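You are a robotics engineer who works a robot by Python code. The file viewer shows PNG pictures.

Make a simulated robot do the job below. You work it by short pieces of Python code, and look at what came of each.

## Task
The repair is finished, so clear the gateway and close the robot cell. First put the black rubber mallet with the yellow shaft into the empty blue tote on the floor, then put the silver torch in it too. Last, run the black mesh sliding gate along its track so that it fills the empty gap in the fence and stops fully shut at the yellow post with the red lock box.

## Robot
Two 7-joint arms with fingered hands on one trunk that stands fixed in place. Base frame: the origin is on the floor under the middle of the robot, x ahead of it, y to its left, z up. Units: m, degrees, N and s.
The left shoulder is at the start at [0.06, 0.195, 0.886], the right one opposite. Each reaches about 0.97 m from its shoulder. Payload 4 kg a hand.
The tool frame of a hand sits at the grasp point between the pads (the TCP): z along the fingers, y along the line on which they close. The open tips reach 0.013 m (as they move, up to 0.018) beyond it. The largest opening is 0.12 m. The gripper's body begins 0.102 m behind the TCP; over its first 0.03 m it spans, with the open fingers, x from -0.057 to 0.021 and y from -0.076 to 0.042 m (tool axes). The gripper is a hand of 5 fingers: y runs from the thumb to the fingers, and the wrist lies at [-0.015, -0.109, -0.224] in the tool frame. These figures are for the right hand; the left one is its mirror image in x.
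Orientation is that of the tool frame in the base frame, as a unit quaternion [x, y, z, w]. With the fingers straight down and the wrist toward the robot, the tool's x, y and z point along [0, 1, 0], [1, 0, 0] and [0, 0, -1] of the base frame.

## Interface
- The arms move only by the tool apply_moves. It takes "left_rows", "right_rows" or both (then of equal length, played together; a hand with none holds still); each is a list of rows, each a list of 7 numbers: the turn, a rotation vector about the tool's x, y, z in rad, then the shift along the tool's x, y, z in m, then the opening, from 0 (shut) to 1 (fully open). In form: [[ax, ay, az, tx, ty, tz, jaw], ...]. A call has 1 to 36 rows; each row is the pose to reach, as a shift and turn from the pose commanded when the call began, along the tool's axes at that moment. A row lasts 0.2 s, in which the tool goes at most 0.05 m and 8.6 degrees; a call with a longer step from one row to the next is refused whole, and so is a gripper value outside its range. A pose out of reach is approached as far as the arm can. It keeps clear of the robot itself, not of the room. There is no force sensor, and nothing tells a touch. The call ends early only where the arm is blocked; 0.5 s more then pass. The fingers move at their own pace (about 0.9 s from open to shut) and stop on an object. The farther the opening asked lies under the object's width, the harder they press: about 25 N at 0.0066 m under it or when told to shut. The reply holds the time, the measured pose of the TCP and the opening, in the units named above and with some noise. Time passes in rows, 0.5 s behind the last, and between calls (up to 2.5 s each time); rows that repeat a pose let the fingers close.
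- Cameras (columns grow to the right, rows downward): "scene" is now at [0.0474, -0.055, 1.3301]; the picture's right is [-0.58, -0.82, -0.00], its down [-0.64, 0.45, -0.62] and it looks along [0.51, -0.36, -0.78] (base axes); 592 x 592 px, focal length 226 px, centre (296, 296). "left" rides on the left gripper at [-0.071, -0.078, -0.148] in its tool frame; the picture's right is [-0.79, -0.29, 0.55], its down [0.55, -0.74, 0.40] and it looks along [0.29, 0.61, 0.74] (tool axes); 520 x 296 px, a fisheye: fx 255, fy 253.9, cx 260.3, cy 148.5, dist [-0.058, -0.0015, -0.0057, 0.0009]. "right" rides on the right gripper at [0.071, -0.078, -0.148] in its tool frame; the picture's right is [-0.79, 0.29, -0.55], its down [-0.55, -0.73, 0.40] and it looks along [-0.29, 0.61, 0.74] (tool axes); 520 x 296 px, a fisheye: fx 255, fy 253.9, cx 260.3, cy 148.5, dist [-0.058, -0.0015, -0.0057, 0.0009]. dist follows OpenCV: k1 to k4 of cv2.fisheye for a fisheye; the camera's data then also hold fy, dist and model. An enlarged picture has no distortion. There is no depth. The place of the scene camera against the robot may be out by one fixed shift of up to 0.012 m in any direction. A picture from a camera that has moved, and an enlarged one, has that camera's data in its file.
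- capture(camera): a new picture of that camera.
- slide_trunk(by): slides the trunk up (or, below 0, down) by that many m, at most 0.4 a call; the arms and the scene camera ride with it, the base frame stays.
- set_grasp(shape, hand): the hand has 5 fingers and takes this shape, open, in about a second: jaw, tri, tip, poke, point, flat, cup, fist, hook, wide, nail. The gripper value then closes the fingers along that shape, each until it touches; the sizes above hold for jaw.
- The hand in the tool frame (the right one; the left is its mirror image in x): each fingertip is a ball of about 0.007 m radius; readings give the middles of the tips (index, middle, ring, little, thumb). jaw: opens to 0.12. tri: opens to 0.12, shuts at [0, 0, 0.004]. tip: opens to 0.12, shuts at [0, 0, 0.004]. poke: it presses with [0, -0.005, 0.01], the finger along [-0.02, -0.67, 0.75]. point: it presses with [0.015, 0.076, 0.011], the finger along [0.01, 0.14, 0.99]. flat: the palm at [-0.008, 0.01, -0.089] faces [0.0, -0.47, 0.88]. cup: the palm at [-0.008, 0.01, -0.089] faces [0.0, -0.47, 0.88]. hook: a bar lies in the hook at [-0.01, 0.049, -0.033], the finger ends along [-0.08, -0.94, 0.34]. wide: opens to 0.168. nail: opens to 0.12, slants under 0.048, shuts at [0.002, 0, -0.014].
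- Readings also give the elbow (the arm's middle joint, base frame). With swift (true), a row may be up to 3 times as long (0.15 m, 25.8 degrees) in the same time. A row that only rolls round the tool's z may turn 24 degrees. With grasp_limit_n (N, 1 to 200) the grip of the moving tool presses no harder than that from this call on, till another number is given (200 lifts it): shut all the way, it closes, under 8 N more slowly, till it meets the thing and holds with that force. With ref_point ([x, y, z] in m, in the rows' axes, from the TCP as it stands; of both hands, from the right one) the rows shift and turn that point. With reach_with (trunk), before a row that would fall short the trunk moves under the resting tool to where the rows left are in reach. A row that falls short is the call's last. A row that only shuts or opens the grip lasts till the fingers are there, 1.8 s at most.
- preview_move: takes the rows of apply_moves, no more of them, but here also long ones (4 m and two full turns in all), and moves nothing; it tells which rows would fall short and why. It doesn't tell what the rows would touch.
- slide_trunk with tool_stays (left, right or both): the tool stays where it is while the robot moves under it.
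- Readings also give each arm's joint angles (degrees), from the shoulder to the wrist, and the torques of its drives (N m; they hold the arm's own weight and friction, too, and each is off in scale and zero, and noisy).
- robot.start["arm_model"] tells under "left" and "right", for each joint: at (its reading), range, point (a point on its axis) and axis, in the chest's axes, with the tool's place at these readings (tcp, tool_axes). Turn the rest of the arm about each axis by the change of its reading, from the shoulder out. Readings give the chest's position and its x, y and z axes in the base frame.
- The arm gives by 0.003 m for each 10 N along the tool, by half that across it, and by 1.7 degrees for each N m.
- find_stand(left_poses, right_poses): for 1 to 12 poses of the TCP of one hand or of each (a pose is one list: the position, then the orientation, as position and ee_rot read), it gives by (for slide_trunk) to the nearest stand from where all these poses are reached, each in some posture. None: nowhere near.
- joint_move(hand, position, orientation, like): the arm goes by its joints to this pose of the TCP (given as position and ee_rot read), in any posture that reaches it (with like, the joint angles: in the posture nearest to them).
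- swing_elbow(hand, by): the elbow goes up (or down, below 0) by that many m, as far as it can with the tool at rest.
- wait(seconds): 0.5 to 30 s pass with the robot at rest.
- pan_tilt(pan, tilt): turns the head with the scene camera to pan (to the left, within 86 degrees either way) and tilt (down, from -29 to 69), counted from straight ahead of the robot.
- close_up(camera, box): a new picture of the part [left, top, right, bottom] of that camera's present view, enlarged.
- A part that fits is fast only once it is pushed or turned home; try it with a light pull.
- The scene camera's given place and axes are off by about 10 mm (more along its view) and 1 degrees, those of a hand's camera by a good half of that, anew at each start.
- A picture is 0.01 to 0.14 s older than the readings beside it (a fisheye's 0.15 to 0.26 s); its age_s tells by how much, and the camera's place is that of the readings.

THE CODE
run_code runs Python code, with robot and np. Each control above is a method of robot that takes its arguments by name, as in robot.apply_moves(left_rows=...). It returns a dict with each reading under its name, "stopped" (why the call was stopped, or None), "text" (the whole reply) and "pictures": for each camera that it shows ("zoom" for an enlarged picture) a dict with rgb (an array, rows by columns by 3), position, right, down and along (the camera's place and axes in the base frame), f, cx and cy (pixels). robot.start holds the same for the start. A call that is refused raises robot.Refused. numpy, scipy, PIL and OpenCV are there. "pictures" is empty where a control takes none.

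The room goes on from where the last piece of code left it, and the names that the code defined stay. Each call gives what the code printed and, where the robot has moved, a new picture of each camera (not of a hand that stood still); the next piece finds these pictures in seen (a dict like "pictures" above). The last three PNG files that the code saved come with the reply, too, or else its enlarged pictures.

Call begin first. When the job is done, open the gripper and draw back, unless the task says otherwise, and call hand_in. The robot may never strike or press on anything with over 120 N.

Request:
begin()

```text
The code runs in /workdir/runs/start0.
t: 0.0
left_position: [0.5771, -0.0164, 1.2169]
left_ee_rot: [0.707, 0.707, 0.0, -0.001]
left_grip_width: 0.1197
left_shape: jaw
left_fingertips: [[-0.0056, 0.0666, 0.0051], [0.0111, 0.0659, 0.0051], [0.0282, 0.0684, -0.0001], [0.043, 0.0685, -0.018], [0.0003, -0.0674, 0.0025]]
left_joint angles: [-46.3, 38.0, 4.2, 31.0, -42.3, 95.1, 32.5]
left_joint torques: [-4.96, -17.53, 0.11, -5.61, -1.15, -0.71, -0.02]
left_elbow: [0.2284, 0.1121, 1.1863]
right_position: [0.4182, -0.519, 1.1304]
right_ee_rot: [0.707, 0.707, -0.001, -0.001]
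right_grip_width: 0.1199
right_shape: jaw
right_fingertips: [[0.006, 0.0671, 0.0055], [-0.0103, 0.067, 0.0045], [-0.0287, 0.0686, 0.0002], [-0.0436, 0.0685, -0.0178], [0.0004, -0.0667, 0.0016]]
right_joint angles: [23.8, -7.2, 3.5, 69.0, -2.5, 76.8, -27.3]
right_joint torques: [-1.51, -10.23, 3.73, -7.32, -0.44, -0.79, 0.06]
right_elbow: [0.054, -0.3112, 1.2229]
trunk travel left (down, up): [-0.308, 0.282]
chest position: [0.0016, -0.0006, 0.8867]
chest axes: [[1.0, 0.0, -0.0013], [0.0, 1.0, 0.0012], [0.0013, -0.0012, 1.0]]
head pan, tilt: [-35.2, 51.4]
at 0 s; pictures: scene, right, left
```

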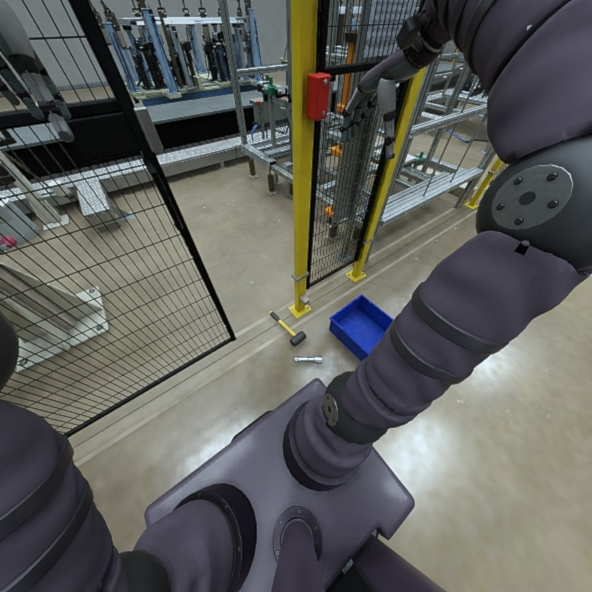

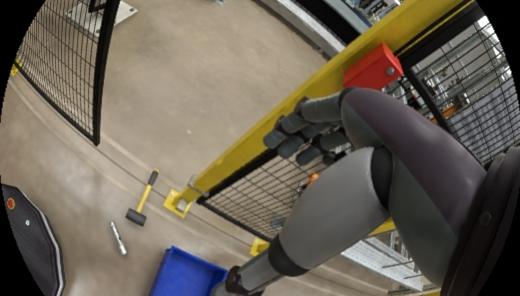

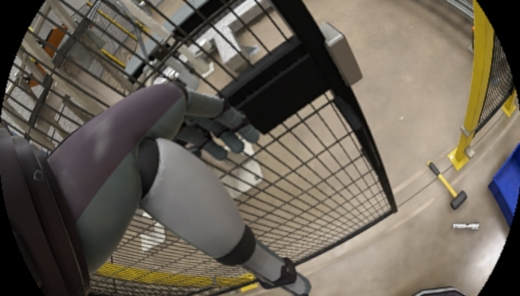

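```python
import json
print({k:(v if k not in('pictures',) else None) for k,v in robot.start.items() if k!='text'})
for k,p in robot.start['pictures'].items():
    print(k,{a:b for a,b in p.items() if a!='rgb'})
r=robot.close_up(camera='scene',box=[250,270,410,430])
print(r['text'])
```

```text
{'stopped': None, 't': 0.0, 'left_position': [0.5771, -0.0164, 1.2169], 'left_ee_rot': [0.707, 0.707, 0.0, -0.001], 'left_grip_width': 0.1197, 'left_shape': 'jaw', 'left_fingertips': [[-0.0056, 0.0666, 0.0051], [0.0111, 0.0659, 0.0051], [0.0282, 0.0684, -0.0001], [0.043, 0.0685, -0.018], [0.0003, -0.0674, 0.0025]], 'left_joint angles': [-46.3, 38.0, 4.2, 31.0, -42.3, 95.1, 32.5], 'left_joint torques': [-4.96, -17.53, 0.11, -5.61, -1.15, -0.71, -0.02], 'left_elbow': [0.2284, 0.1121, 1.1863], 'right_position': [0.4182, -0.519, 1.1304], 'right_ee_rot': [0.707, 0.707, -0.001, -0.001], 'right_grip_width': 0.1199, 'right_shape': 'jaw', 'right_fingertips': [[0.006, 0.0671, 0.0055], [-0.0103, 0.067, 0.0045], [-0.0287, 0.0686, 0.0002], [-0.0436, 0.0685, -0.0178], [0.0004, -0.0667, 0.0016]], 'right_joint angles': [23.8, -7.2, 3.5, 69.0, -2.5, 76.8, -27.3], 'right_joint torques': [-1.51, -10.23, 3.73, -7.32, -0.44, -0.79, 0.06], 'right_elbow': [0.054, -0.3112, 1.2229], 'trunk travel left (down, up)': [-0.308, 0.282], 'chest position': [0.0016, -0.0006, 0.8867], 'chest axes': [[1.0, 0.0, -0.0013], [0.0, 1.0, 0.0012], [0.0013, -0.0012, 1.0]], 'head pan, tilt': [-35.2, 51.4], 'pictures': None, 'arm_model': {'left': {'at': [-46.29, 38.04, 4.23, 30.95, -42.25, 95.14, 32.47], 'range': [[-129.0, 129.0], [-84.0, 118.0], [-147.0, 147.0], [2.0, 147.0], [-164.0, 164.0], [-115.0, 115.0], [-172.0, 172.0]], 'point': [[0.0591, 0.1386, -0.1559], [0.0589, 0.1957, 0.0001], [0.1037, 0.1802, 0.0945], [0.2269,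 0.114, 0.3011], [0.2891, 0.0763, 0.3957], [0.4651, 0.0027, 0.556], [0.5073, 0.0026, 0.5001]], 'axis': [[-0.0012, 0.3441, 0.939], [0.7232, 0.6488, -0.2368], [-0.4247, 0.1473, -0.8933], [0.7614, 0.592, -0.2644], [-0.6162, 0.5339, -0.5791], [0.428, 0.8442, 0.3229], [-0.6034, 0.0009, 0.7975]], 'slides': [False, False, False, False, False, False, False], 'tcp': [0.5741, -0.0126, 0.3325], 'tool_axes': [[-0.0002, 1.0, -0.0012], [1.0, 0.0002, 0.0019], [0.0019, -0.0012, -1.0]]}, 'right': {'at': [23.76, -7.16, 3.45, 69.03, -2.47, 76.8, -27.31], 'range': [[-129.0, 129.0], [-84.0, 118.0], [-147.0, 147.0], [2.0, 147.0], [-164.0, 164.0], [-115.0, 115.0], [-172.0, 172.0]], 'point': [[0.0591, -0.1367, -0.1556], [0.0589, -0.1935, 0.0006], [0.0467, -0.2244, 0.101], [0.0533, -0.3101, 0.3351], [0.1304, -0.366, 0.407], [0.3058, -0.5309, 0.471], [0.348, -0.531, 0.4152]], 'axis': [[0.0012, 0.3417, -0.9398], [0.4026, 0.8601, 0.3133], [-0.1152, -0.2919, 0.9495], [0.3472, 0.8837, 0.3138], [0.8278, -0.446, 0.3403], [0.3659, 0.889, 0.2753], [0.6031, -0.0012, -0.7977]], 'slides': [False, False, False, False, False, False, False], 'tcp': [0.4148, -0.5163, 0.2475], 'tool_axes': [[-0.0001, 1.0, -0.0016], [1.0, 0.0001, 0.0016], [0.0016, -0.0016, -1.0]]}}}
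scene {'position': array([ 0.0474, -0.055 ,  1.3301]), 'right': array([-5.767e-01, -8.169e-01, -3.000e-04]), 'down': array([-0.6394,  0.4516, -0.6223]), 'along': array([ 0.5085, -0.3587, -0.7828]), 'f': 225.8, 'cx': 296.0, 'cy': 296.0, 'age_s': 0.033}
right {'position': array([ 0.3405, -0.4494,  1.279 ]), 'right': array([ 0.2924, -0.785 ,  0.5461]), 'down': array([-0.7351, -0.5498, -0.3968]), 'along': array([ 0.6118, -0.2854, -0.7378]), 'f': 255.0, 'cx': 260.3, 'cy': 148.5, 'fy': 253.9, 'dist': array([-0.058 , -0.0015, -0.0057,  0.0009]), 'model': 'fisheye', 'age_s': 0.198}
left {'position': array([ 0.4989, -0.0868,  1.3632]), 'right': array([-0.2904, -0.7838, -0.5489]), 'down': array([-0.7356,  0.5498, -0.3958]), 'along': array([ 0.612 ,  0.2888, -0.7362]), 'f': 255.0, 'cx': 260.3, 'cy': 148.5, 'fy': 253.9, 'dist': array([-0.058 , -0.0015, -0.0057,  0.0009]), 'model': 'fisheye', 'age_s': 0.172}
3.70 times; it has an f, cx and cy of its own
at 0 s; pictures: 002_zoom.png
```

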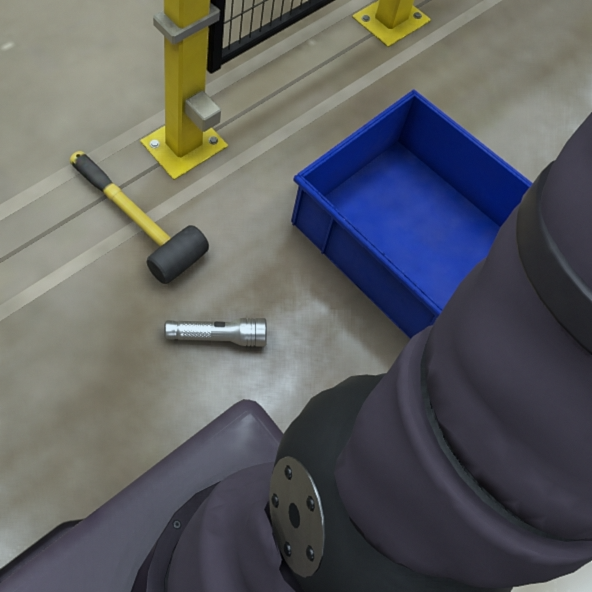

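```python
import cv2
from scipy.spatial.transform import Rotation as R
from PIL import Image
np.set_printoptions(precision=4,suppress=True,linewidth=160)
def ray(p,u,v):
    if p.get('model')=='fisheye':
        K=np.array([[p['f'],0,p['cx']],[0,p['fy'],p['cy']],[0,0,1.]])
        xd=(u-p['cx'])/p['f']; yd=(v-p['cy'])/p['fy']; td=np.hypot(xd,yd); k=p['dist']
        th=td
        for _ in range(30):
            f=th*(1+k[0]*th**2+k[1]*th**4+k[2]*th**6+k[3]*th**8)-td
            df=1+3*k[0]*th**2+5*k[1]*th**4+7*k[2]*th**6+9*k[3]*th**8
            th-=f/df
        s=np.sin(th)/max(td,1e-9)
        d=xd*s*np.array(p['right'])+yd*s*np.array(p['down'])+np.cos(th)*np.array(p['along'])
    else:
        d=(u-p['cx'])/p['f']*np.array(p['right'])+(v-p['cy'])/p['f']*np.array(p['down'])+np.array(p['along'])
    return np.array(p['position']),d/np.linalg.norm(d)
def onz(p,u,v,z=0):
    o,d=ray(p,u,v); return o+d*(z-o[2])/d[2]
def onplane(p,u,v,ax,val):
    o,d=ray(p,u,v); return o+d*(val-o[ax])/d[ax]
def proj(p,X):
    q=np.array(X)-np.array(p['position']); x,y,z=q@p['right'],q@p['down'],q@p['along']
    if p.get('model')=='fisheye':
        r=np.hypot(x,y); th=np.arctan2(r,z);k=p['dist']
        td=th*(1+k[0]*th**2+k[1]*th**4+k[2]*th**6+k[3]*th**8)
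        return np.array([p['cx']+p['f']*td*x/r,p['cy']+p['fy']*td*y/r])
    return np.array([p['cx']+p['f']*x/z,p['cy']+p['f']*y/z])
def tri(obs):
    A=np.zeros((3,3));b=np.zeros(3);rs=[]
    for p,u,v in obs:
        o,d=ray(p,u,v);M=np.eye(3)-np.outer(d,d);A+=M;b+=M@o;rs.append((o,M))
    X=np.linalg.solve(A,b)
    return X,[round(float(np.linalg.norm(M@(X-o))),4) for o,M in rs]
z0=r['pictures']['zoom']
for n,(u,v,z) in dict(mallet_end=(77,157,.015),mallet_head=(178,254,.03),headA=(158,270,.03),headB=(198,238,.03),torch_tail=(166,329,.015),torch_head=(266,333,.02),post=(183,150,0),tote1=(296,178,.12),tote2=(414,91,.12),tote1b=(293,222,0),tote_in=(400,143,0.005)).items():
    print(n,onz(z0,u,v,z))
S0=robot.start['pictures']
print('gate bottom',onz(S0['scene'],234,338,.1),onz(S0['scene'],68,433,.1))
print(tri([(S0['scene'],234,338),(S0['right'],97,144),(S0['left'],395,210)]))
zs={}
zs['a']=robot.close_up(camera='scene',box=[60,60,220,220])['pictures']['zoom']
zs['b']=robot.close_up(camera='scene',box=[260,20,420,180])['pictures']['zoom']
zs['c']=robot.close_up(camera='left',box=[220,0,420,160])['pictures']['zoom']
```

```text
mallet_end [ 0.8833 -0.4278  0.015 ]
mallet_head [ 0.5996 -0.4608  0.03  ]
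headA [ 0.5946 -0.4153  0.03  ]
headB [ 0.6047 -0.5075  0.03  ]
torch_tail [ 0.5058 -0.3697  0.015 ]
torch_head [ 0.4041 -0.498   0.02  ]
post [ 0.7885 -0.608   0.    ]
tote1 [ 0.5624 -0.6824  0.12  ]
tote2 [ 0.5821 -0.9868  0.12  ]
tote1b [ 0.5443 -0.6783  0.    ]
tote_in [ 0.5564 -0.9593  0.005 ]
gate bottom [ 0.7976 -0.124   0.1   ] [0.7927 0.7298 0.1   ]
(array([ 0.7269, -0.1256,  0.1943]), [0.0133, 0.012, 0.0043])
at 0 s; pictures: 003_zoom.png, 004_zoom.png, 005_zoom.png
```

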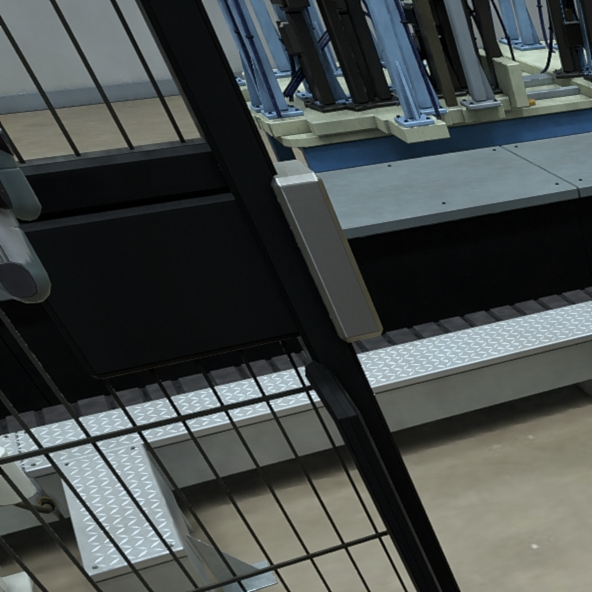

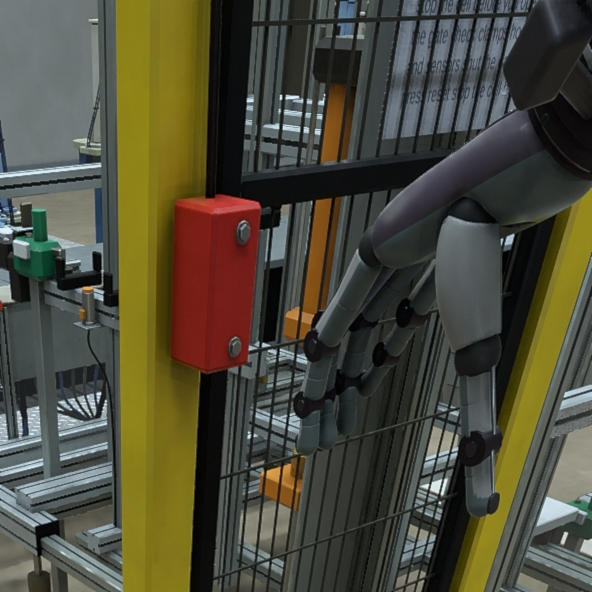

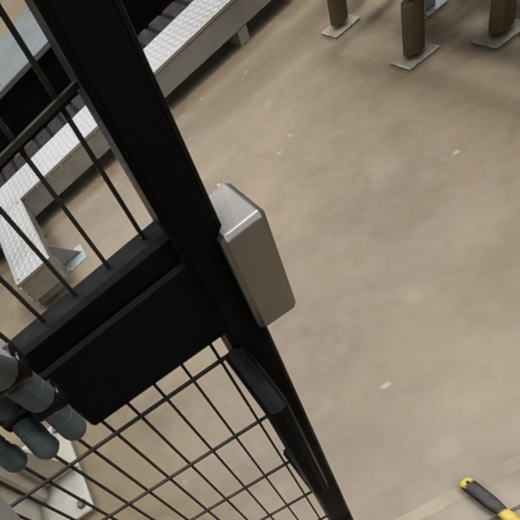

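```python
def save(p,name,scale=1):
    im=Image.fromarray(p['rgb'])
    if scale!=1: im=im.resize((int(im.width*scale),int(im.height*scale)),Image.LANCZOS)
    im.save(name)
P={}
r=robot.pan_tilt(pan=0,tilt=25);print(r['text']); P['h1']=r['pictures'].get('scene') or robot.capture(camera='scene')['pictures']['scene']
save(P['h1'],'h1.png',1.5)
r=robot.pan_tilt(pan=45,tilt=30); P['h2']=r['pictures'].get('scene') or robot.capture(camera='scene')['pictures']['scene']
save(P['h2'],'h2.png',1.5)
r=robot.pan_tilt(pan=-40,tilt=5); P['h3']=r['pictures'].get('scene') or robot.capture(camera='scene')['pictures']['scene']
save(P['h3'],'h3.png',1.5)
```

```text
t: 1.4
left_position: [0.5767, -0.0165, 1.2171]
left_ee_rot: [0.707, 0.707, 0.0, -0.002]
left_grip_width: 0.1197
left_shape: jaw
left_fingertips: [[-0.0056, 0.0666, 0.0051], [0.0111, 0.0659, 0.0051], [0.0282, 0.0684, -0.0001], [0.043, 0.0685, -0.018], [0.0003, -0.0674, 0.0025]]
left_joint angles: [-46.3, 38.3, 4.3, 30.5, -42.4, 95.4, 32.3]
left_joint torques: [-4.9, -17.75, 0.17, -5.67, -1.12, -0.72, -0.05]
left_elbow: [0.2293, 0.1103, 1.1866]
right_position: [0.4157, -0.5183, 1.1301]
right_ee_rot: [0.707, 0.707, -0.001, -0.002]
right_grip_width: 0.1199
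right_shape: jaw
right_fingertips: [[0.006, 0.0671, 0.0055], [-0.0103, 0.067, 0.0045], [-0.0287, 0.0686, 0.0002], [-0.0436, 0.0685, -0.0178], [0.0004, -0.0667, 0.0016]]
right_joint angles: [23.8, -7.2, 3.4, 69.0, -2.4, 76.9, -27.3]
right_joint torques: [-1.6, -10.17, 3.86, -7.14, -0.4, -0.73, 0.09]
right_elbow: [0.054, -0.3112, 1.2229]
trunk travel left (down, up): [-0.308, 0.282]
chest position: [0.0015, -0.0006, 0.8867]
chest axes: [[1.0, 0.0, -0.0013], [0.0, 1.0, 0.0013], [0.0013, -0.0013, 1.0]]
head pan, tilt: [0.0, 24.9]
at 5 s; pictures: scene, h1.png, h2.png, h3.png
```

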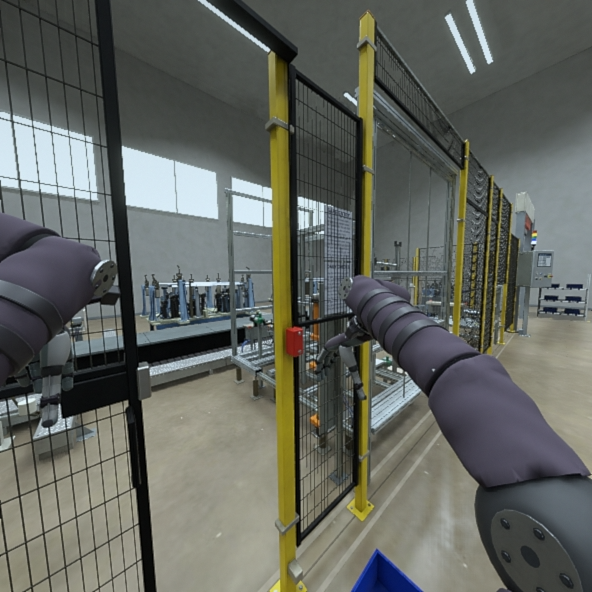

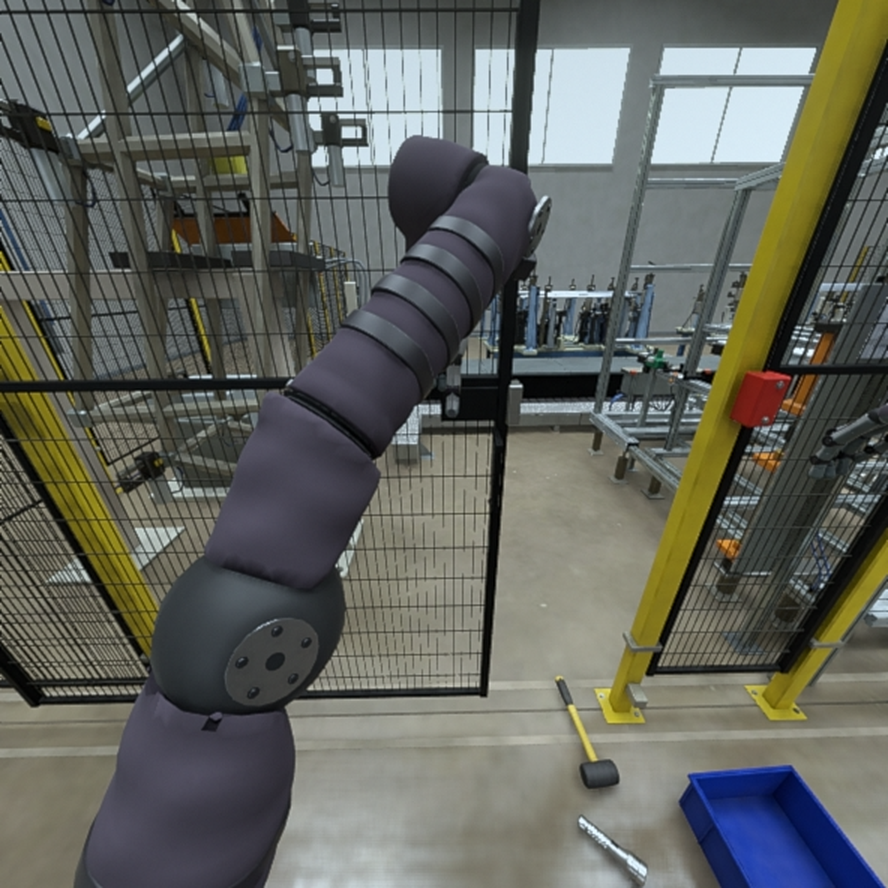

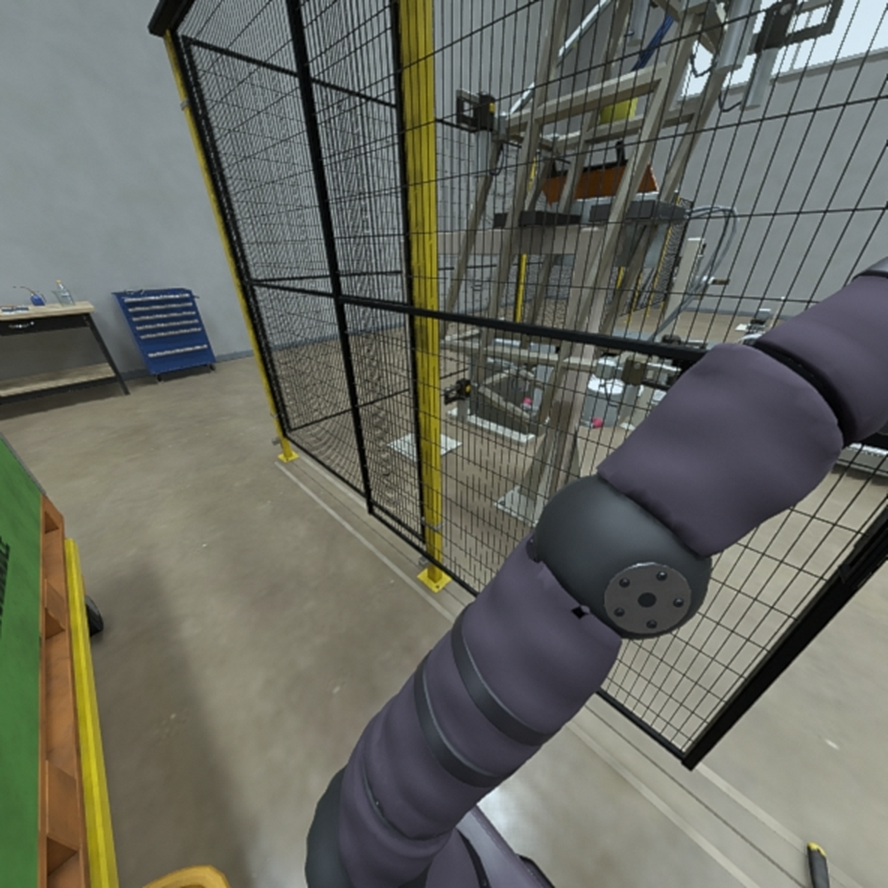

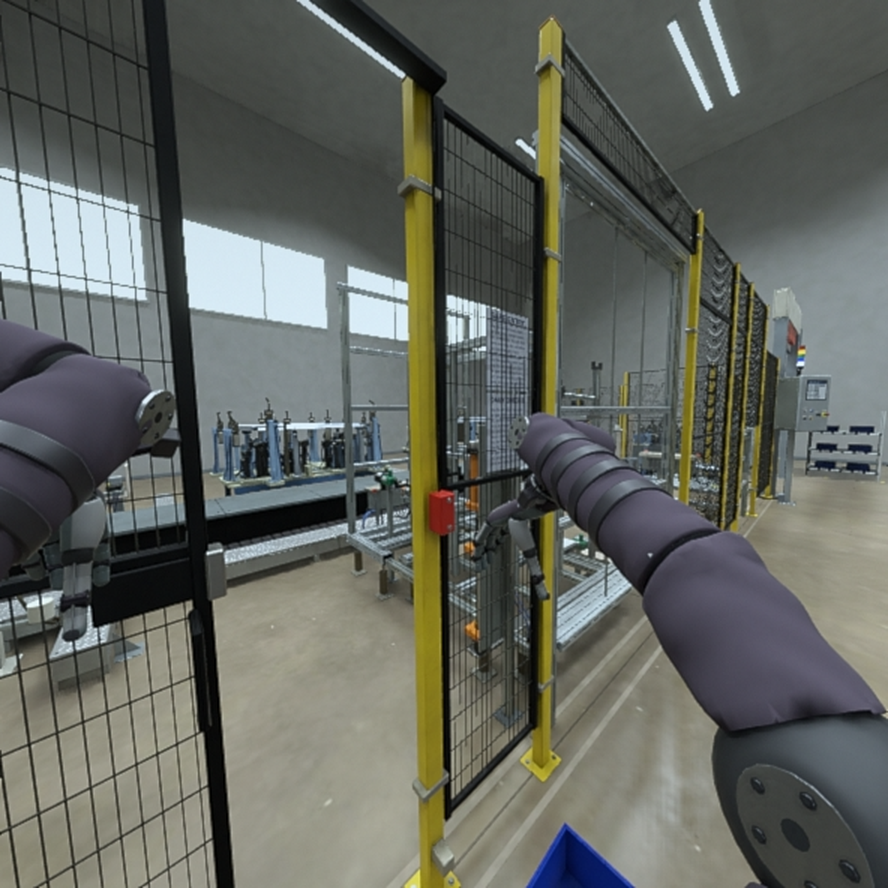

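```python
zs['sign']=robot.close_up(camera='scene',box=[280,195,400,315])['pictures']['zoom']
zs['handle3']=robot.close_up(camera='scene',box=[70,350,220,500])['pictures']['zoom']
r=robot.pan_tilt(pan=0,tilt=35)
zs['handle1']=robot.close_up(camera='scene',box=[270,190,400,320])['pictures']['zoom']
```

```text
at 6 s; pictures: scene, 013_zoom.png, 014_zoom.png, 016_zoom.png
```

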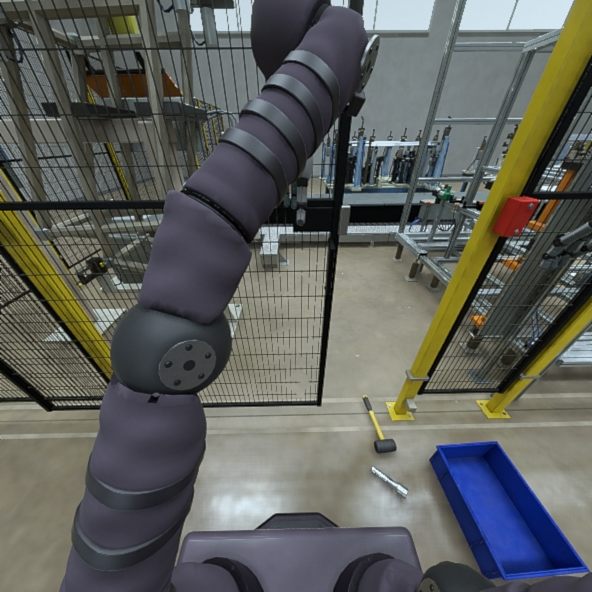

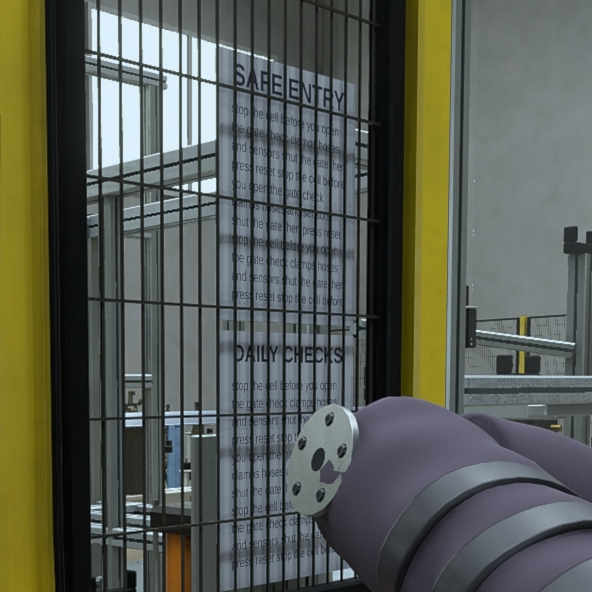

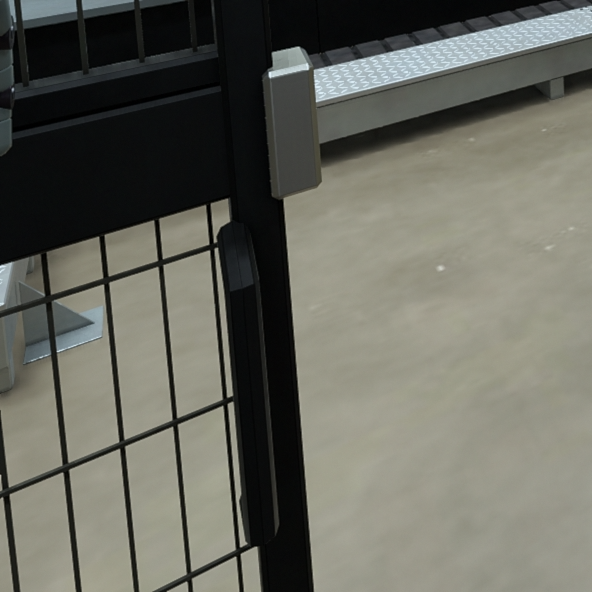

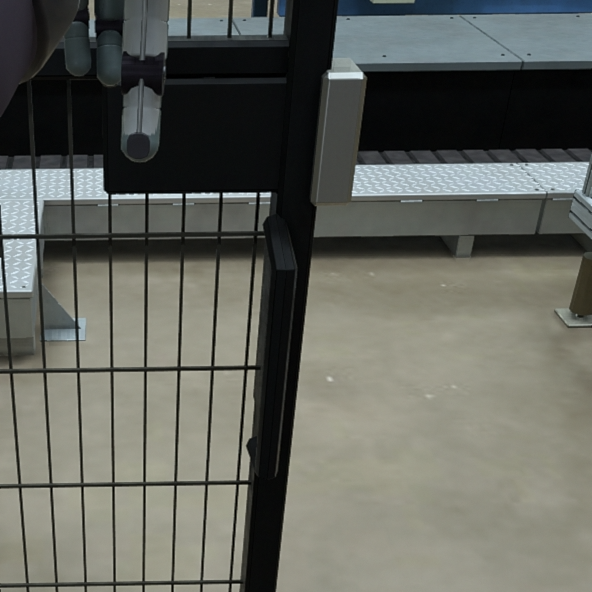

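```python
P['h4']=seen['scene']
print({a:b for a,b in P['h4'].items() if a!='rgb'})
p=P['h4']
for n,(u,v,z) in dict(t1=(437,446,.12),t2=(497,441,.12),t3=(588,570,.12),t4=(503,579,.12),t1b=(430,460,0),mend=(366,398,.015),mhead=(385,445,.03),tt=(373,469,.015),th=(406,494,.02),post=(400,410,0),baseF1=(275,514,.25),baseF2=(319,513,.25)).items():
    print(n,onz(p,u,v,z))
print('gate corner',tri([(p,320,405),(S0['scene'],234,338),(S0['right'],97,144),(S0['left'],395,210)]))
print('latch top', tri([(zs['handle1'],345,73),(zs['c'],243,222),(zs['a'],295,179)]))
print('handle top knee', tri([(zs['handle1'],285,268),(zs['c'],277,410),(zs['a'],347,418)]))
print('handle top root', tri([(zs['handle1'],275,218),(zs['c'],237,352),(zs['a'],315,366)]))
for x in (0.66,0.68,0.70,0.72): print(x,onplane(zs['handle1'],285,268,0,x),onplane(zs['handle1'],268,475,0,x),onplane(zs['handle1'],275,218,0,x))
print('red', tri([(zs['b'],215,210),(S0['right'],384,48)]))

ST={}
def upd(r):
    global LAST
    if 'left_position' in r:
        LAST=r
    return r
def pose(h):
    return np.array(LAST[h+'_position']),R.from_quat(LAST[h+'_ee_rot'])
upd(r)
def Rm(x=None,y=None,z=None):
    # rotation from two tool axes given in base frame (z has priority)
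    z=np.array(z,float);z/=np.linalg.norm(z)
    if y is not None:
        y=np.array(y,float);y-=z*(y@z);y/=np.linalg.norm(y);x=np.cross(y,z)
    else:
        x=np.array(x,float);x-=z*(x@z);x/=np.linalg.norm(x);y=np.cross(z,x)
    return R.from_matrix(np.c_[x,y,z])
def mkrows(p0,R0,wps,step=0.04,astep=7.5,jaw=1.0):
    rows=[];pp,RR=p0,R0
    for wp in wps:
        p1=np.array(wp[0],float) if wp[0] is not None else pp
        R1=wp[1] if len(wp)>1 and wp[1] is not None else RR
        j=wp[2] if len(wp)>2 else jaw
        dr=(RR.inv()*R1).as_rotvec()
        n=max(1,int(np.ceil(max(np.linalg.norm(p1-pp)/step,np.degrees(np.linalg.norm(dr))/astep))))
        for i in range(1,n+1):
            s=i/n;pi=pp+(p1-pp)*s;Ri=RR*R.from_rotvec(dr*s)
            rows.append([*(R0.inv()*Ri).as_rotvec(),*R0.inv().apply(pi-p0),j])
        pp,RR=p1,R1
    return [[float(x) for x in r_] for r_ in rows]
JAW={'left':1.0,'right':1.0}
def brief(r,hands=('left','right')):
    print('t',r.get('t'),'stopped:',r.get('stopped'),'chest',r.get('chest position'))
    for h in hands:
        Rr=R.from_quat(r[h+'_ee_rot']).as_matrix()
        print(h,r[h+'_position'],'y',Rr[:,1].round(3),'z',Rr[:,2].round(3),'w',r[h+'_grip_width'],'q',r[h+'_joint angles'],'tau',r[h+'_joint torques'],'elb',r[h+'_elbow'])
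    extra=[l for l in r['text'].split('\n') if not any(l.startswith(k) for k in ('t:','left_','right_','trunk travel','chest','head pan'))]
    if extra: print('  ',extra)
def go(h,wps,step=0.04,astep=7.5,jaw=None,quiet=False,**kw):
    if jaw is not None: JAW[h]=jaw
    p0,R0=pose(h)
    rows=mkrows(p0,R0,wps,step,astep,JAW[h])
    assert len(rows)<=36,len(rows)
    r=upd(robot.apply_moves(**{h+'_rows':rows},**kw))
    JAW[h]=rows[-1][6]
    if not quiet: brief(r,(h,))
    return r
def prev(h,wps,step=0.04,astep=7.5):
    p0,R0=pose(h)
    rows=mkrows(p0,R0,wps,step,astep,JAW[h])
    r=robot.preview_move(**{h+'_rows':rows});print(len(rows),r['text']);return r
Rdown=Rm(y=[1,0,0],z=[0,0,-1])
prev('left',[([0.45,0.1,1.2],),([0.35,0.35,1.1],)])
```

```text
{'position': array([ 0.0821, -0.0018,  1.3595]), 'right': array([-0.0012, -1.    , -0.0012]), 'down': array([-0.5737,  0.0017, -0.8191]), 'along': array([ 0.8191, -0.0003, -0.5737]), 'f': 225.8, 'cx': 296.0, 'cy': 296.0, 'age_s': 0.052}
t1 [ 0.5666 -0.6928  0.12  ]
t2 [ 0.5884 -1.0033  0.12  ]
t3 [ 0.178  -1.0219  0.12  ]
t4 [ 0.1587 -0.71    0.12  ]
t1b [ 0.5491 -0.6907  0.    ]
mend [ 0.879  -0.4426  0.015 ]
mhead [ 0.607  -0.4709  0.03  ]
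tt [ 0.5063 -0.3822  0.015 ]
th [ 0.409  -0.5054  0.02  ]
post [ 0.81   -0.6349  0.    ]
baseF1 [0.2979 0.0749 0.25  ]
baseF2 [ 0.3003 -0.0838  0.25  ]
gate corner (array([ 0.7258, -0.1265,  0.2008]), [0.004, 0.0122, 0.0133, 0.005])
latch top (array([ 0.6747, -0.1302,  1.217 ]), [0.0038, 0.0049, 0.0032])
handle top knee (array([ 0.6496, -0.1024,  1.1133]), [0.0032, 0.005, 0.0036])
handle top root (array([ 0.6896, -0.1018,  1.1291]), [0.0043, 0.0069, 0.0036])
0.66 [ 0.66   -0.1019  1.1115] [ 0.66   -0.1041  0.9609] [ 0.66   -0.0933  1.1424]
0.68 [ 0.68   -0.1054  1.1029] [ 0.68   -0.1077  0.9472] [ 0.68   -0.0964  1.1349]
0.7 [ 0.7    -0.1089  1.0943] [ 0.7    -0.1112  0.9334] [ 0.7    -0.0996  1.1274]
0.72 [ 0.72   -0.1123  1.0857] [ 0.72   -0.1148  0.9196] [ 0.72   -0.1028  1.1199]
red (array([ 0.7239, -0.6107,  1.2085]), [0.0089, 0.0089])
13 every row is in reach
left fingertips at the last pose, as now bent (base frame): [[0.417, 0.346, 1.094], [0.417, 0.363, 1.094], [0.418, 0.38, 1.099], [0.419, 0.395, 1.117], [0.283, 0.352, 1.097]]
at 6 s; pictures: scene
```

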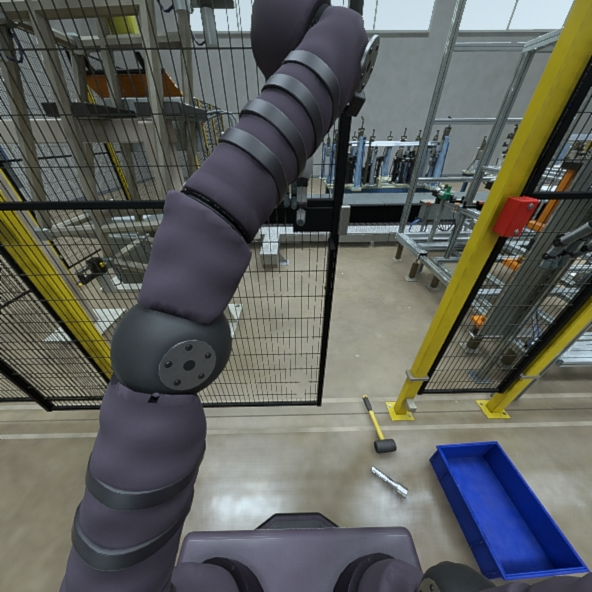

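```python
print(onz(P['h2'],115/1.5,880/1.5,0.3),onz(P['h2'],75/1.5,540/1.5,0.3),onz(P['h2'],95/1.5,630/1.5,0))
r=go('left',[([0.48,0.08,1.2],),([0.40,0.25,1.15],)])
def look(pan,tilt,name=None,scale=1.5):
    r=upd(robot.pan_tilt(pan=pan,tilt=tilt))
    p=r['pictures'].get('scene') or robot.capture(camera='scene')['pictures']['scene']
    if name: P[name]=p; save(p,name+'.png',scale)
    return p
look(80,50,'h5');look(-80,55,'h6');look(-20,60,'h7')
```

```text
[-0.298   0.6417  0.3   ] [-0.3167  1.9297  0.3   ] [-0.3822  1.6973  0.    ]
t 9.3 stopped: None chest [0.0005, 0.0, 0.885]
left [0.3987, 0.2526, 1.1471] y [ 1.     0.    -0.003] z [-0.003  0.003 -1.   ] w 0.1197 q [-46.1, -21.5, -6.8, 100.9, -39.5, 81.4, 31.9] tau [-1.49, 2.28, 4.1, -7.53, -1.19, -0.63, 0.03] elb [-0.0033, 0.3796, 1.1807]
   ["left joints allow a turn about the tool's z of: [100.0, -70.0]"]
at 16 s; pictures: scene, left, h5.png, h6.png, h7.png
```

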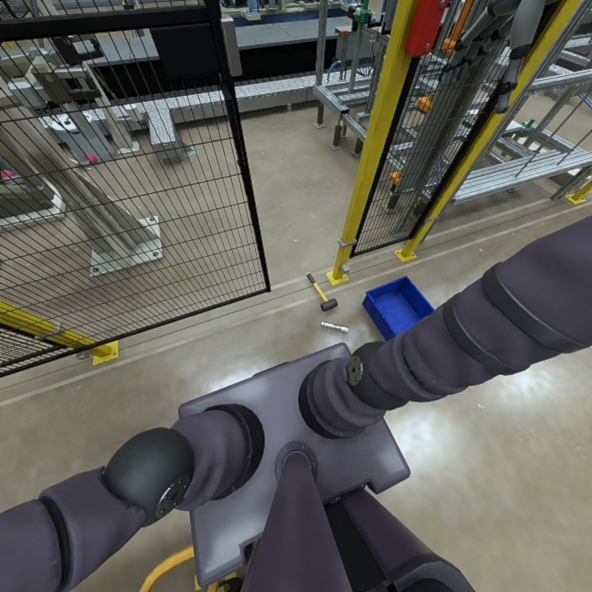

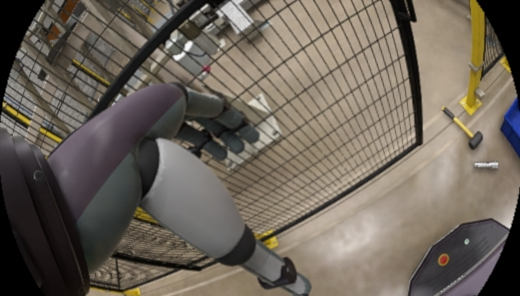

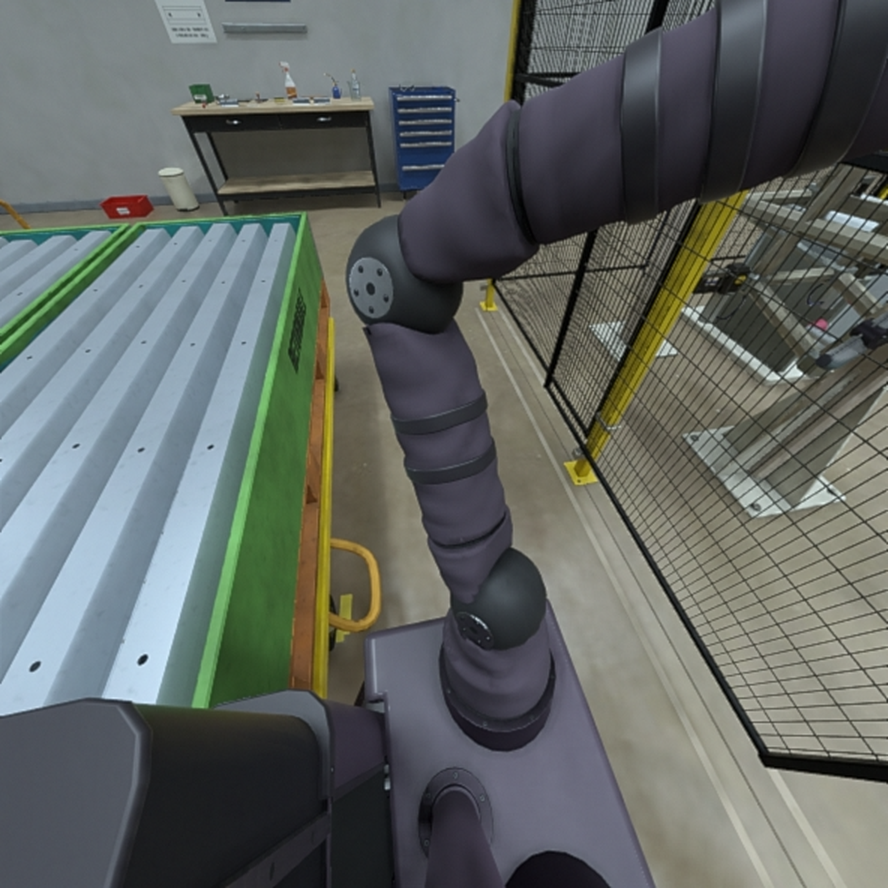

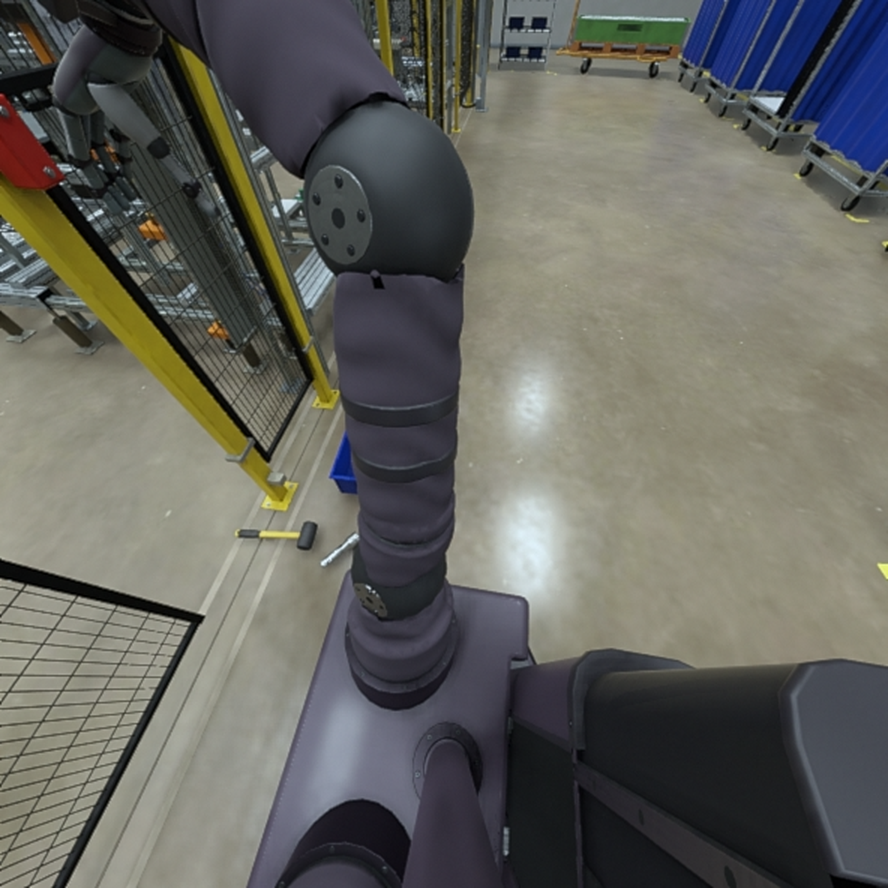

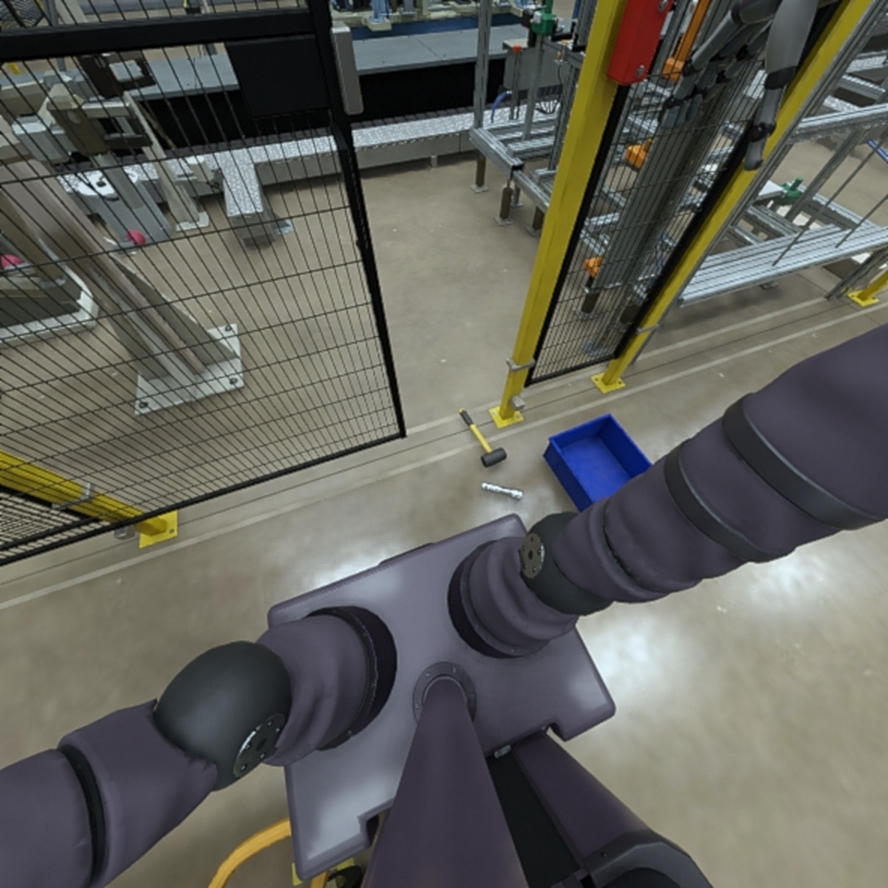

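```python
def Rz(az,tilt=0,tiltaz=None):
    a=np.radians(az);return Rm(y=[np.cos(a),np.sin(a),0],z=[0,0,-1])
def pq(p,Rr): return [float(x) for x in p]+[float(x) for x in Rr.as_quat()]
for nm,ps in dict(mallet=[pq([0.68,-0.455,0.02],Rz(-84))],mallet2=[pq([0.68,-0.455,0.02],Rz(96))],head=[pq([0.61,-0.465,0.025],Rz(-84))],torch=[pq([0.45,-0.44,0.015],Rz(-38))],tote=[pq([0.33,-0.85,0.03],Rz(-88))]).items():
    print(nm,robot.find_stand(right_poses=ps)['text'])
r=upd(robot.slide_trunk(by=-0.30));brief(r)
look(-35,55,'h8')
```

```text
mallet by: None
mallet2 by: None
head by: -0.3
torch by: -0.2
tote by: None
t 20.1 stopped: None chest [0.0012, 0.0, 0.588]
left [0.3978, 0.2511, 0.8489] y [ 1.     0.    -0.003] z [-0.003  0.003 -1.   ] w 0.1197 q [-47.3, -21.8, -7.5, 101.3, -39.9, 81.5, 32.3] tau [-1.07, 1.66, 3.67, -7.01, -1.25, -0.79, 0.0] elb [0.0005, 0.3783, 0.8827]
right [0.4157, -0.5177, 0.8316] y [ 1.     0.    -0.004] z [-0.004  0.001 -1.   ] w 0.1199 q [23.1, -7.2, 2.8, 69.5, -2.5, 76.5, -27.3] tau [-1.18, -10.56, 3.39, -7.54, -0.35, -0.84, 0.04] elb [0.0511, -0.3143, 0.9212]
at 21 s; pictures: scene, right, left, h8.png
```

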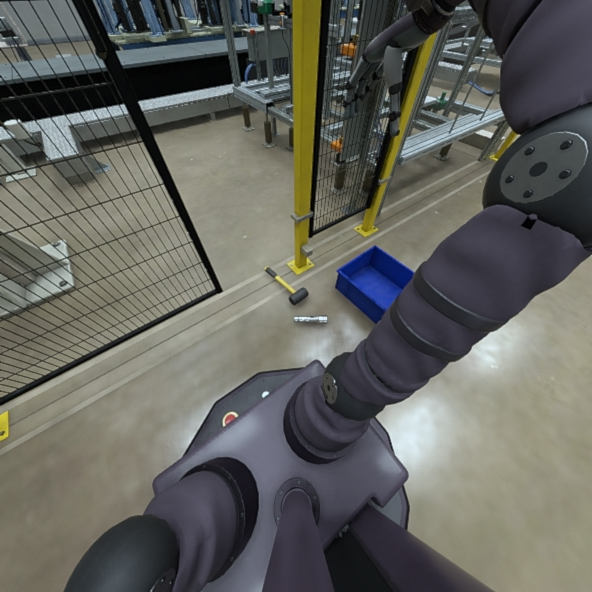

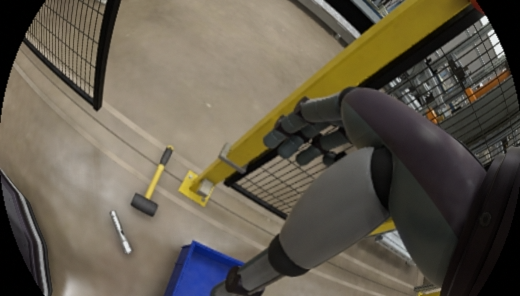

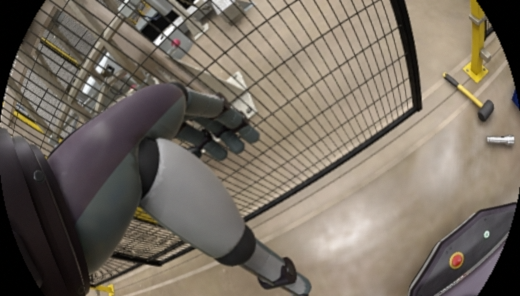

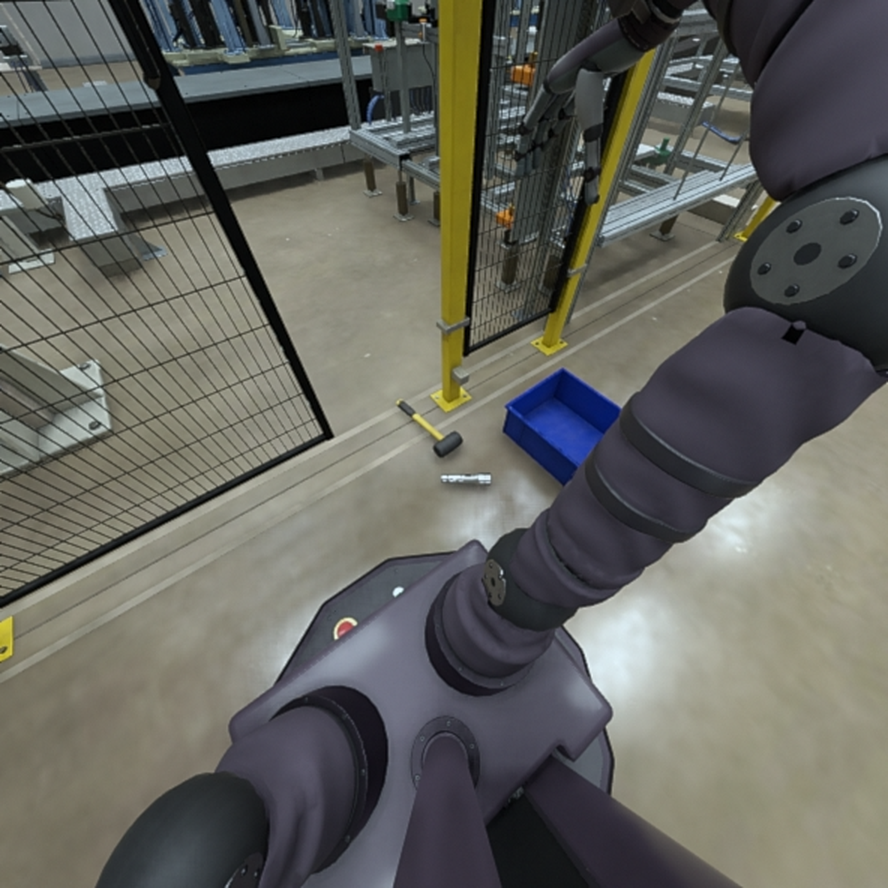

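```python
from scipy.optimize import least_squares
AM=robot.start['arm_model']
def fk(h,q,chest=None,full=False):
    m=AM[h];Rt=np.eye(3);t=np.zeros(3);pts=[]
    for i in range(7):
        a=np.array(m['axis'][i]);a/=np.linalg.norm(a);p=np.array(m['point'][i])
        pts.append(Rt@p+t)
        Ri=R.from_rotvec(a*np.radians(q[i]-m['at'][i])).as_matrix()
        t=Rt@(p-Ri@p)+t;Rt=Rt@Ri
    c=np.array(LAST['chest position']) if chest is None else np.array(chest)
    tcp=Rt@np.array(m['tcp'])+t+c
    Ro=R.from_matrix(Rt@np.array(m['tool_axes']).T)
    if full: return tcp,Ro,np.array(pts)+c
    return tcp,Ro
print(fk('right',LAST['right_joint angles'],full=True)[0],pose('right')[0],(fk('right',LAST['right_joint angles'])[1].inv()*pose('right')[1]).magnitude())
print(fk('right',LAST['right_joint angles'],full=True)[2])
def ik(h,p,Rr,q0=None,chest=None):
    q0=np.array(LAST[h+'_joint angles'] if q0 is None else q0,float);rg=np.array(AM[h]['range'])
    def f(q):
        a,b=fk(h,q,chest);return np.r_[(a-p)*100,(b.inv()*Rr).as_rotvec()*30,(q-q0)*0.002]
    s=least_squares(f,np.clip(q0,rg[:,0]+1,rg[:,1]-1),bounds=(rg[:,0],rg[:,1]))
    a,b=fk(h,s.x,chest)
    return s.x.round(1),round(float(np.linalg.norm(a-p)),4),round(float(np.degrees((b.inv()*Rr).magnitude())),1)
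def Rg(az,ty=0,tx=0):
    # closing direction azimuth az; ty: lean about tool y (fingers toward tool +x); tx: lean about tool x (fingers toward tool +y)
    return Rz(az)*R.from_rotvec([0,np.radians(ty),0])*R.from_rotvec([-np.radians(tx),0,0])
for ty in (0,10,15,20,25):
  for x in (0.66,0.69):
    Rr=Rg(-84,ty);print(ty,x,Rr.as_matrix()[:,2].round(2),ik('right',np.array([x,-0.455,0.018]),Rr,chest=[0.001,0,0.58]),robot.find_stand(right_poses=[pq([x,-0.455,0.018],Rr)])['text'])
for ty,tx in ((0,0),(0,10),(0,20),(15,10),(15,20)):
    Rr=Rg(-88,ty,tx);print(ty,tx,Rr.as_matrix()[:,2].round(2),ik('right',np.array([0.33,-0.82,0.03]),Rr,chest=[0.001,0,0.58]),robot.find_stand(right_poses=[pq([0.33,-0.82,0.03],Rr)])['text'])
```

```text
[ 0.4161 -0.5164  0.8319] [ 0.4157 -0.5179  0.8315] 0.0022653800247044074
[[ 0.0603 -0.1367  0.4323]
 [ 0.0601 -0.1935  0.5885]
 [ 0.0478 -0.2245  0.6889]
 [ 0.0541 -0.3104  0.9229]
 [ 0.1318 -0.3665  0.9939]
 [ 0.308  -0.5315  1.0558]
 [ 0.3499 -0.5315  0.9998]]
0 0.66 [ 0.  0. -1.] (array([  0.6, 106.7, -56.9,  45.9,  -3.8,  31.1, 101.9]), 0.0, 0.0) by: None
0 0.69 [ 0.  0. -1.] (array([  9.2, 106.1, -44.6,  31.6, -22.8,  40.2, 106.7]), 0.0, 0.0) by: None
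10 0.66 [ 0.17  0.02 -0.98] (array([ 32.9,  86.7,  14.4,  46.3,  79.2, -45.7, -53.4]), 0.0, 0.0) by: 0.0
10 0.69 [ 0.17  0.02 -0.98] (array([ 34.1,  92.8,  25.1,  34.3,  75.8, -48.6, -63.5]), 0.0, 0.0) by: 0.0
15 0.66 [ 0.26  0.03 -0.97] (array([ 31.3,  84.7,   9. ,  51.2,  76.2, -40.8, -42. ]), 0.0, 0.0) by: 0.0
15 0.69 [ 0.26  0.03 -0.97] (array([ 33.3,  89.7,  18.1,  40.7,  75.4, -43.4, -52.4]), 0.0, 0.0) by: 0.0
20 0.66 [ 0.34  0.04 -0.94] (array([ 29.3,  83.6,   4.1,  55.2,  70.8, -37. , -29. ]), 0.0, 0.0) by: 0.0
20 0.69 [ 0.34  0.04 -0.94] (array([ 31.9,  87.7,  12.1,  45.7,  72.3, -38.9, -40.1]), 0.0, 0.0) by: 0.0
25 0.66 [ 0.42  0.04 -0.91] (array([ 27.7,  83.4,   0.9,  58.7,  62.4, -35.3, -14.5]), 0.0, 0.0) by: 0.0
25 0.69 [ 0.42  0.04 -0.91] (array([ 30.1,  86.6,   7. ,  49.7,  66.4, -35.7, -26.2]), 0.0, 0.0) by: 0.0
0 0 [ 0.  0. -1.] (array([ 42.7,  88.2, -50.4,  50. ,  27. ,   6.2,  34.7]), 0.0, 0.0) by: 0.0
0 10 [ 0.01 -0.17 -0.98] (array([ 59.8,  74.7,  -8.8,  51.4,  70.4, -21.5, -50.8]), 0.0, 0.0) by: 0.0
0 20 [ 0.01 -0.34 -0.94] (array([ 55.7,  77.6, -11. ,  56.4,  51. , -34.4, -27.2]), 0.0, 0.0) by: 0.0
15 10 [ 0.26 -0.16 -0.95] (array([ 64.6,  73.2,  -1.9,  61.1,  27.3, -24.1,  -4.5]), 0.0, 0.0) by: 0.0
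15 20 [ 0.25 -0.33 -0.91] (array([ 62.8,  75.8,  -2.3,  63.6,  25.6, -39.1,  -0.9]), 0.0, 0.0) by: 0.0
at 21 s; pictures: scene
```

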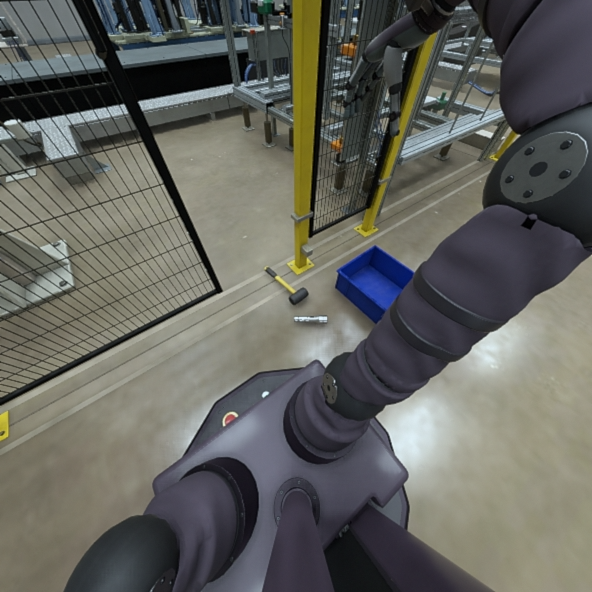

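```python
wps=[([0.48,-0.5,0.6],Rg(-40,6)),([0.55,-0.46,0.33],Rg(-84,12))]
prev('right',wps)
prev('right',wps+[([0.68,-0.455,0.2],),([0.68,-0.455,0.02],)])
```

```text
15 every row is in reach
right fingertips at the last pose, as now bent (base frame): [[0.567, -0.527, 0.327], [0.55, -0.528, 0.324], [0.533, -0.531, 0.325], [0.515, -0.534, 0.34], [0.546, -0.394, 0.329]]
25 every row is in reach
right fingertips at the last pose, as now bent (base frame): [[0.698, -0.522, 0.018], [0.682, -0.524, 0.014], [0.664, -0.527, 0.016], [0.646, -0.53, 0.03], [0.678, -0.39, 0.019]]
at 21 s; pictures: scene
```

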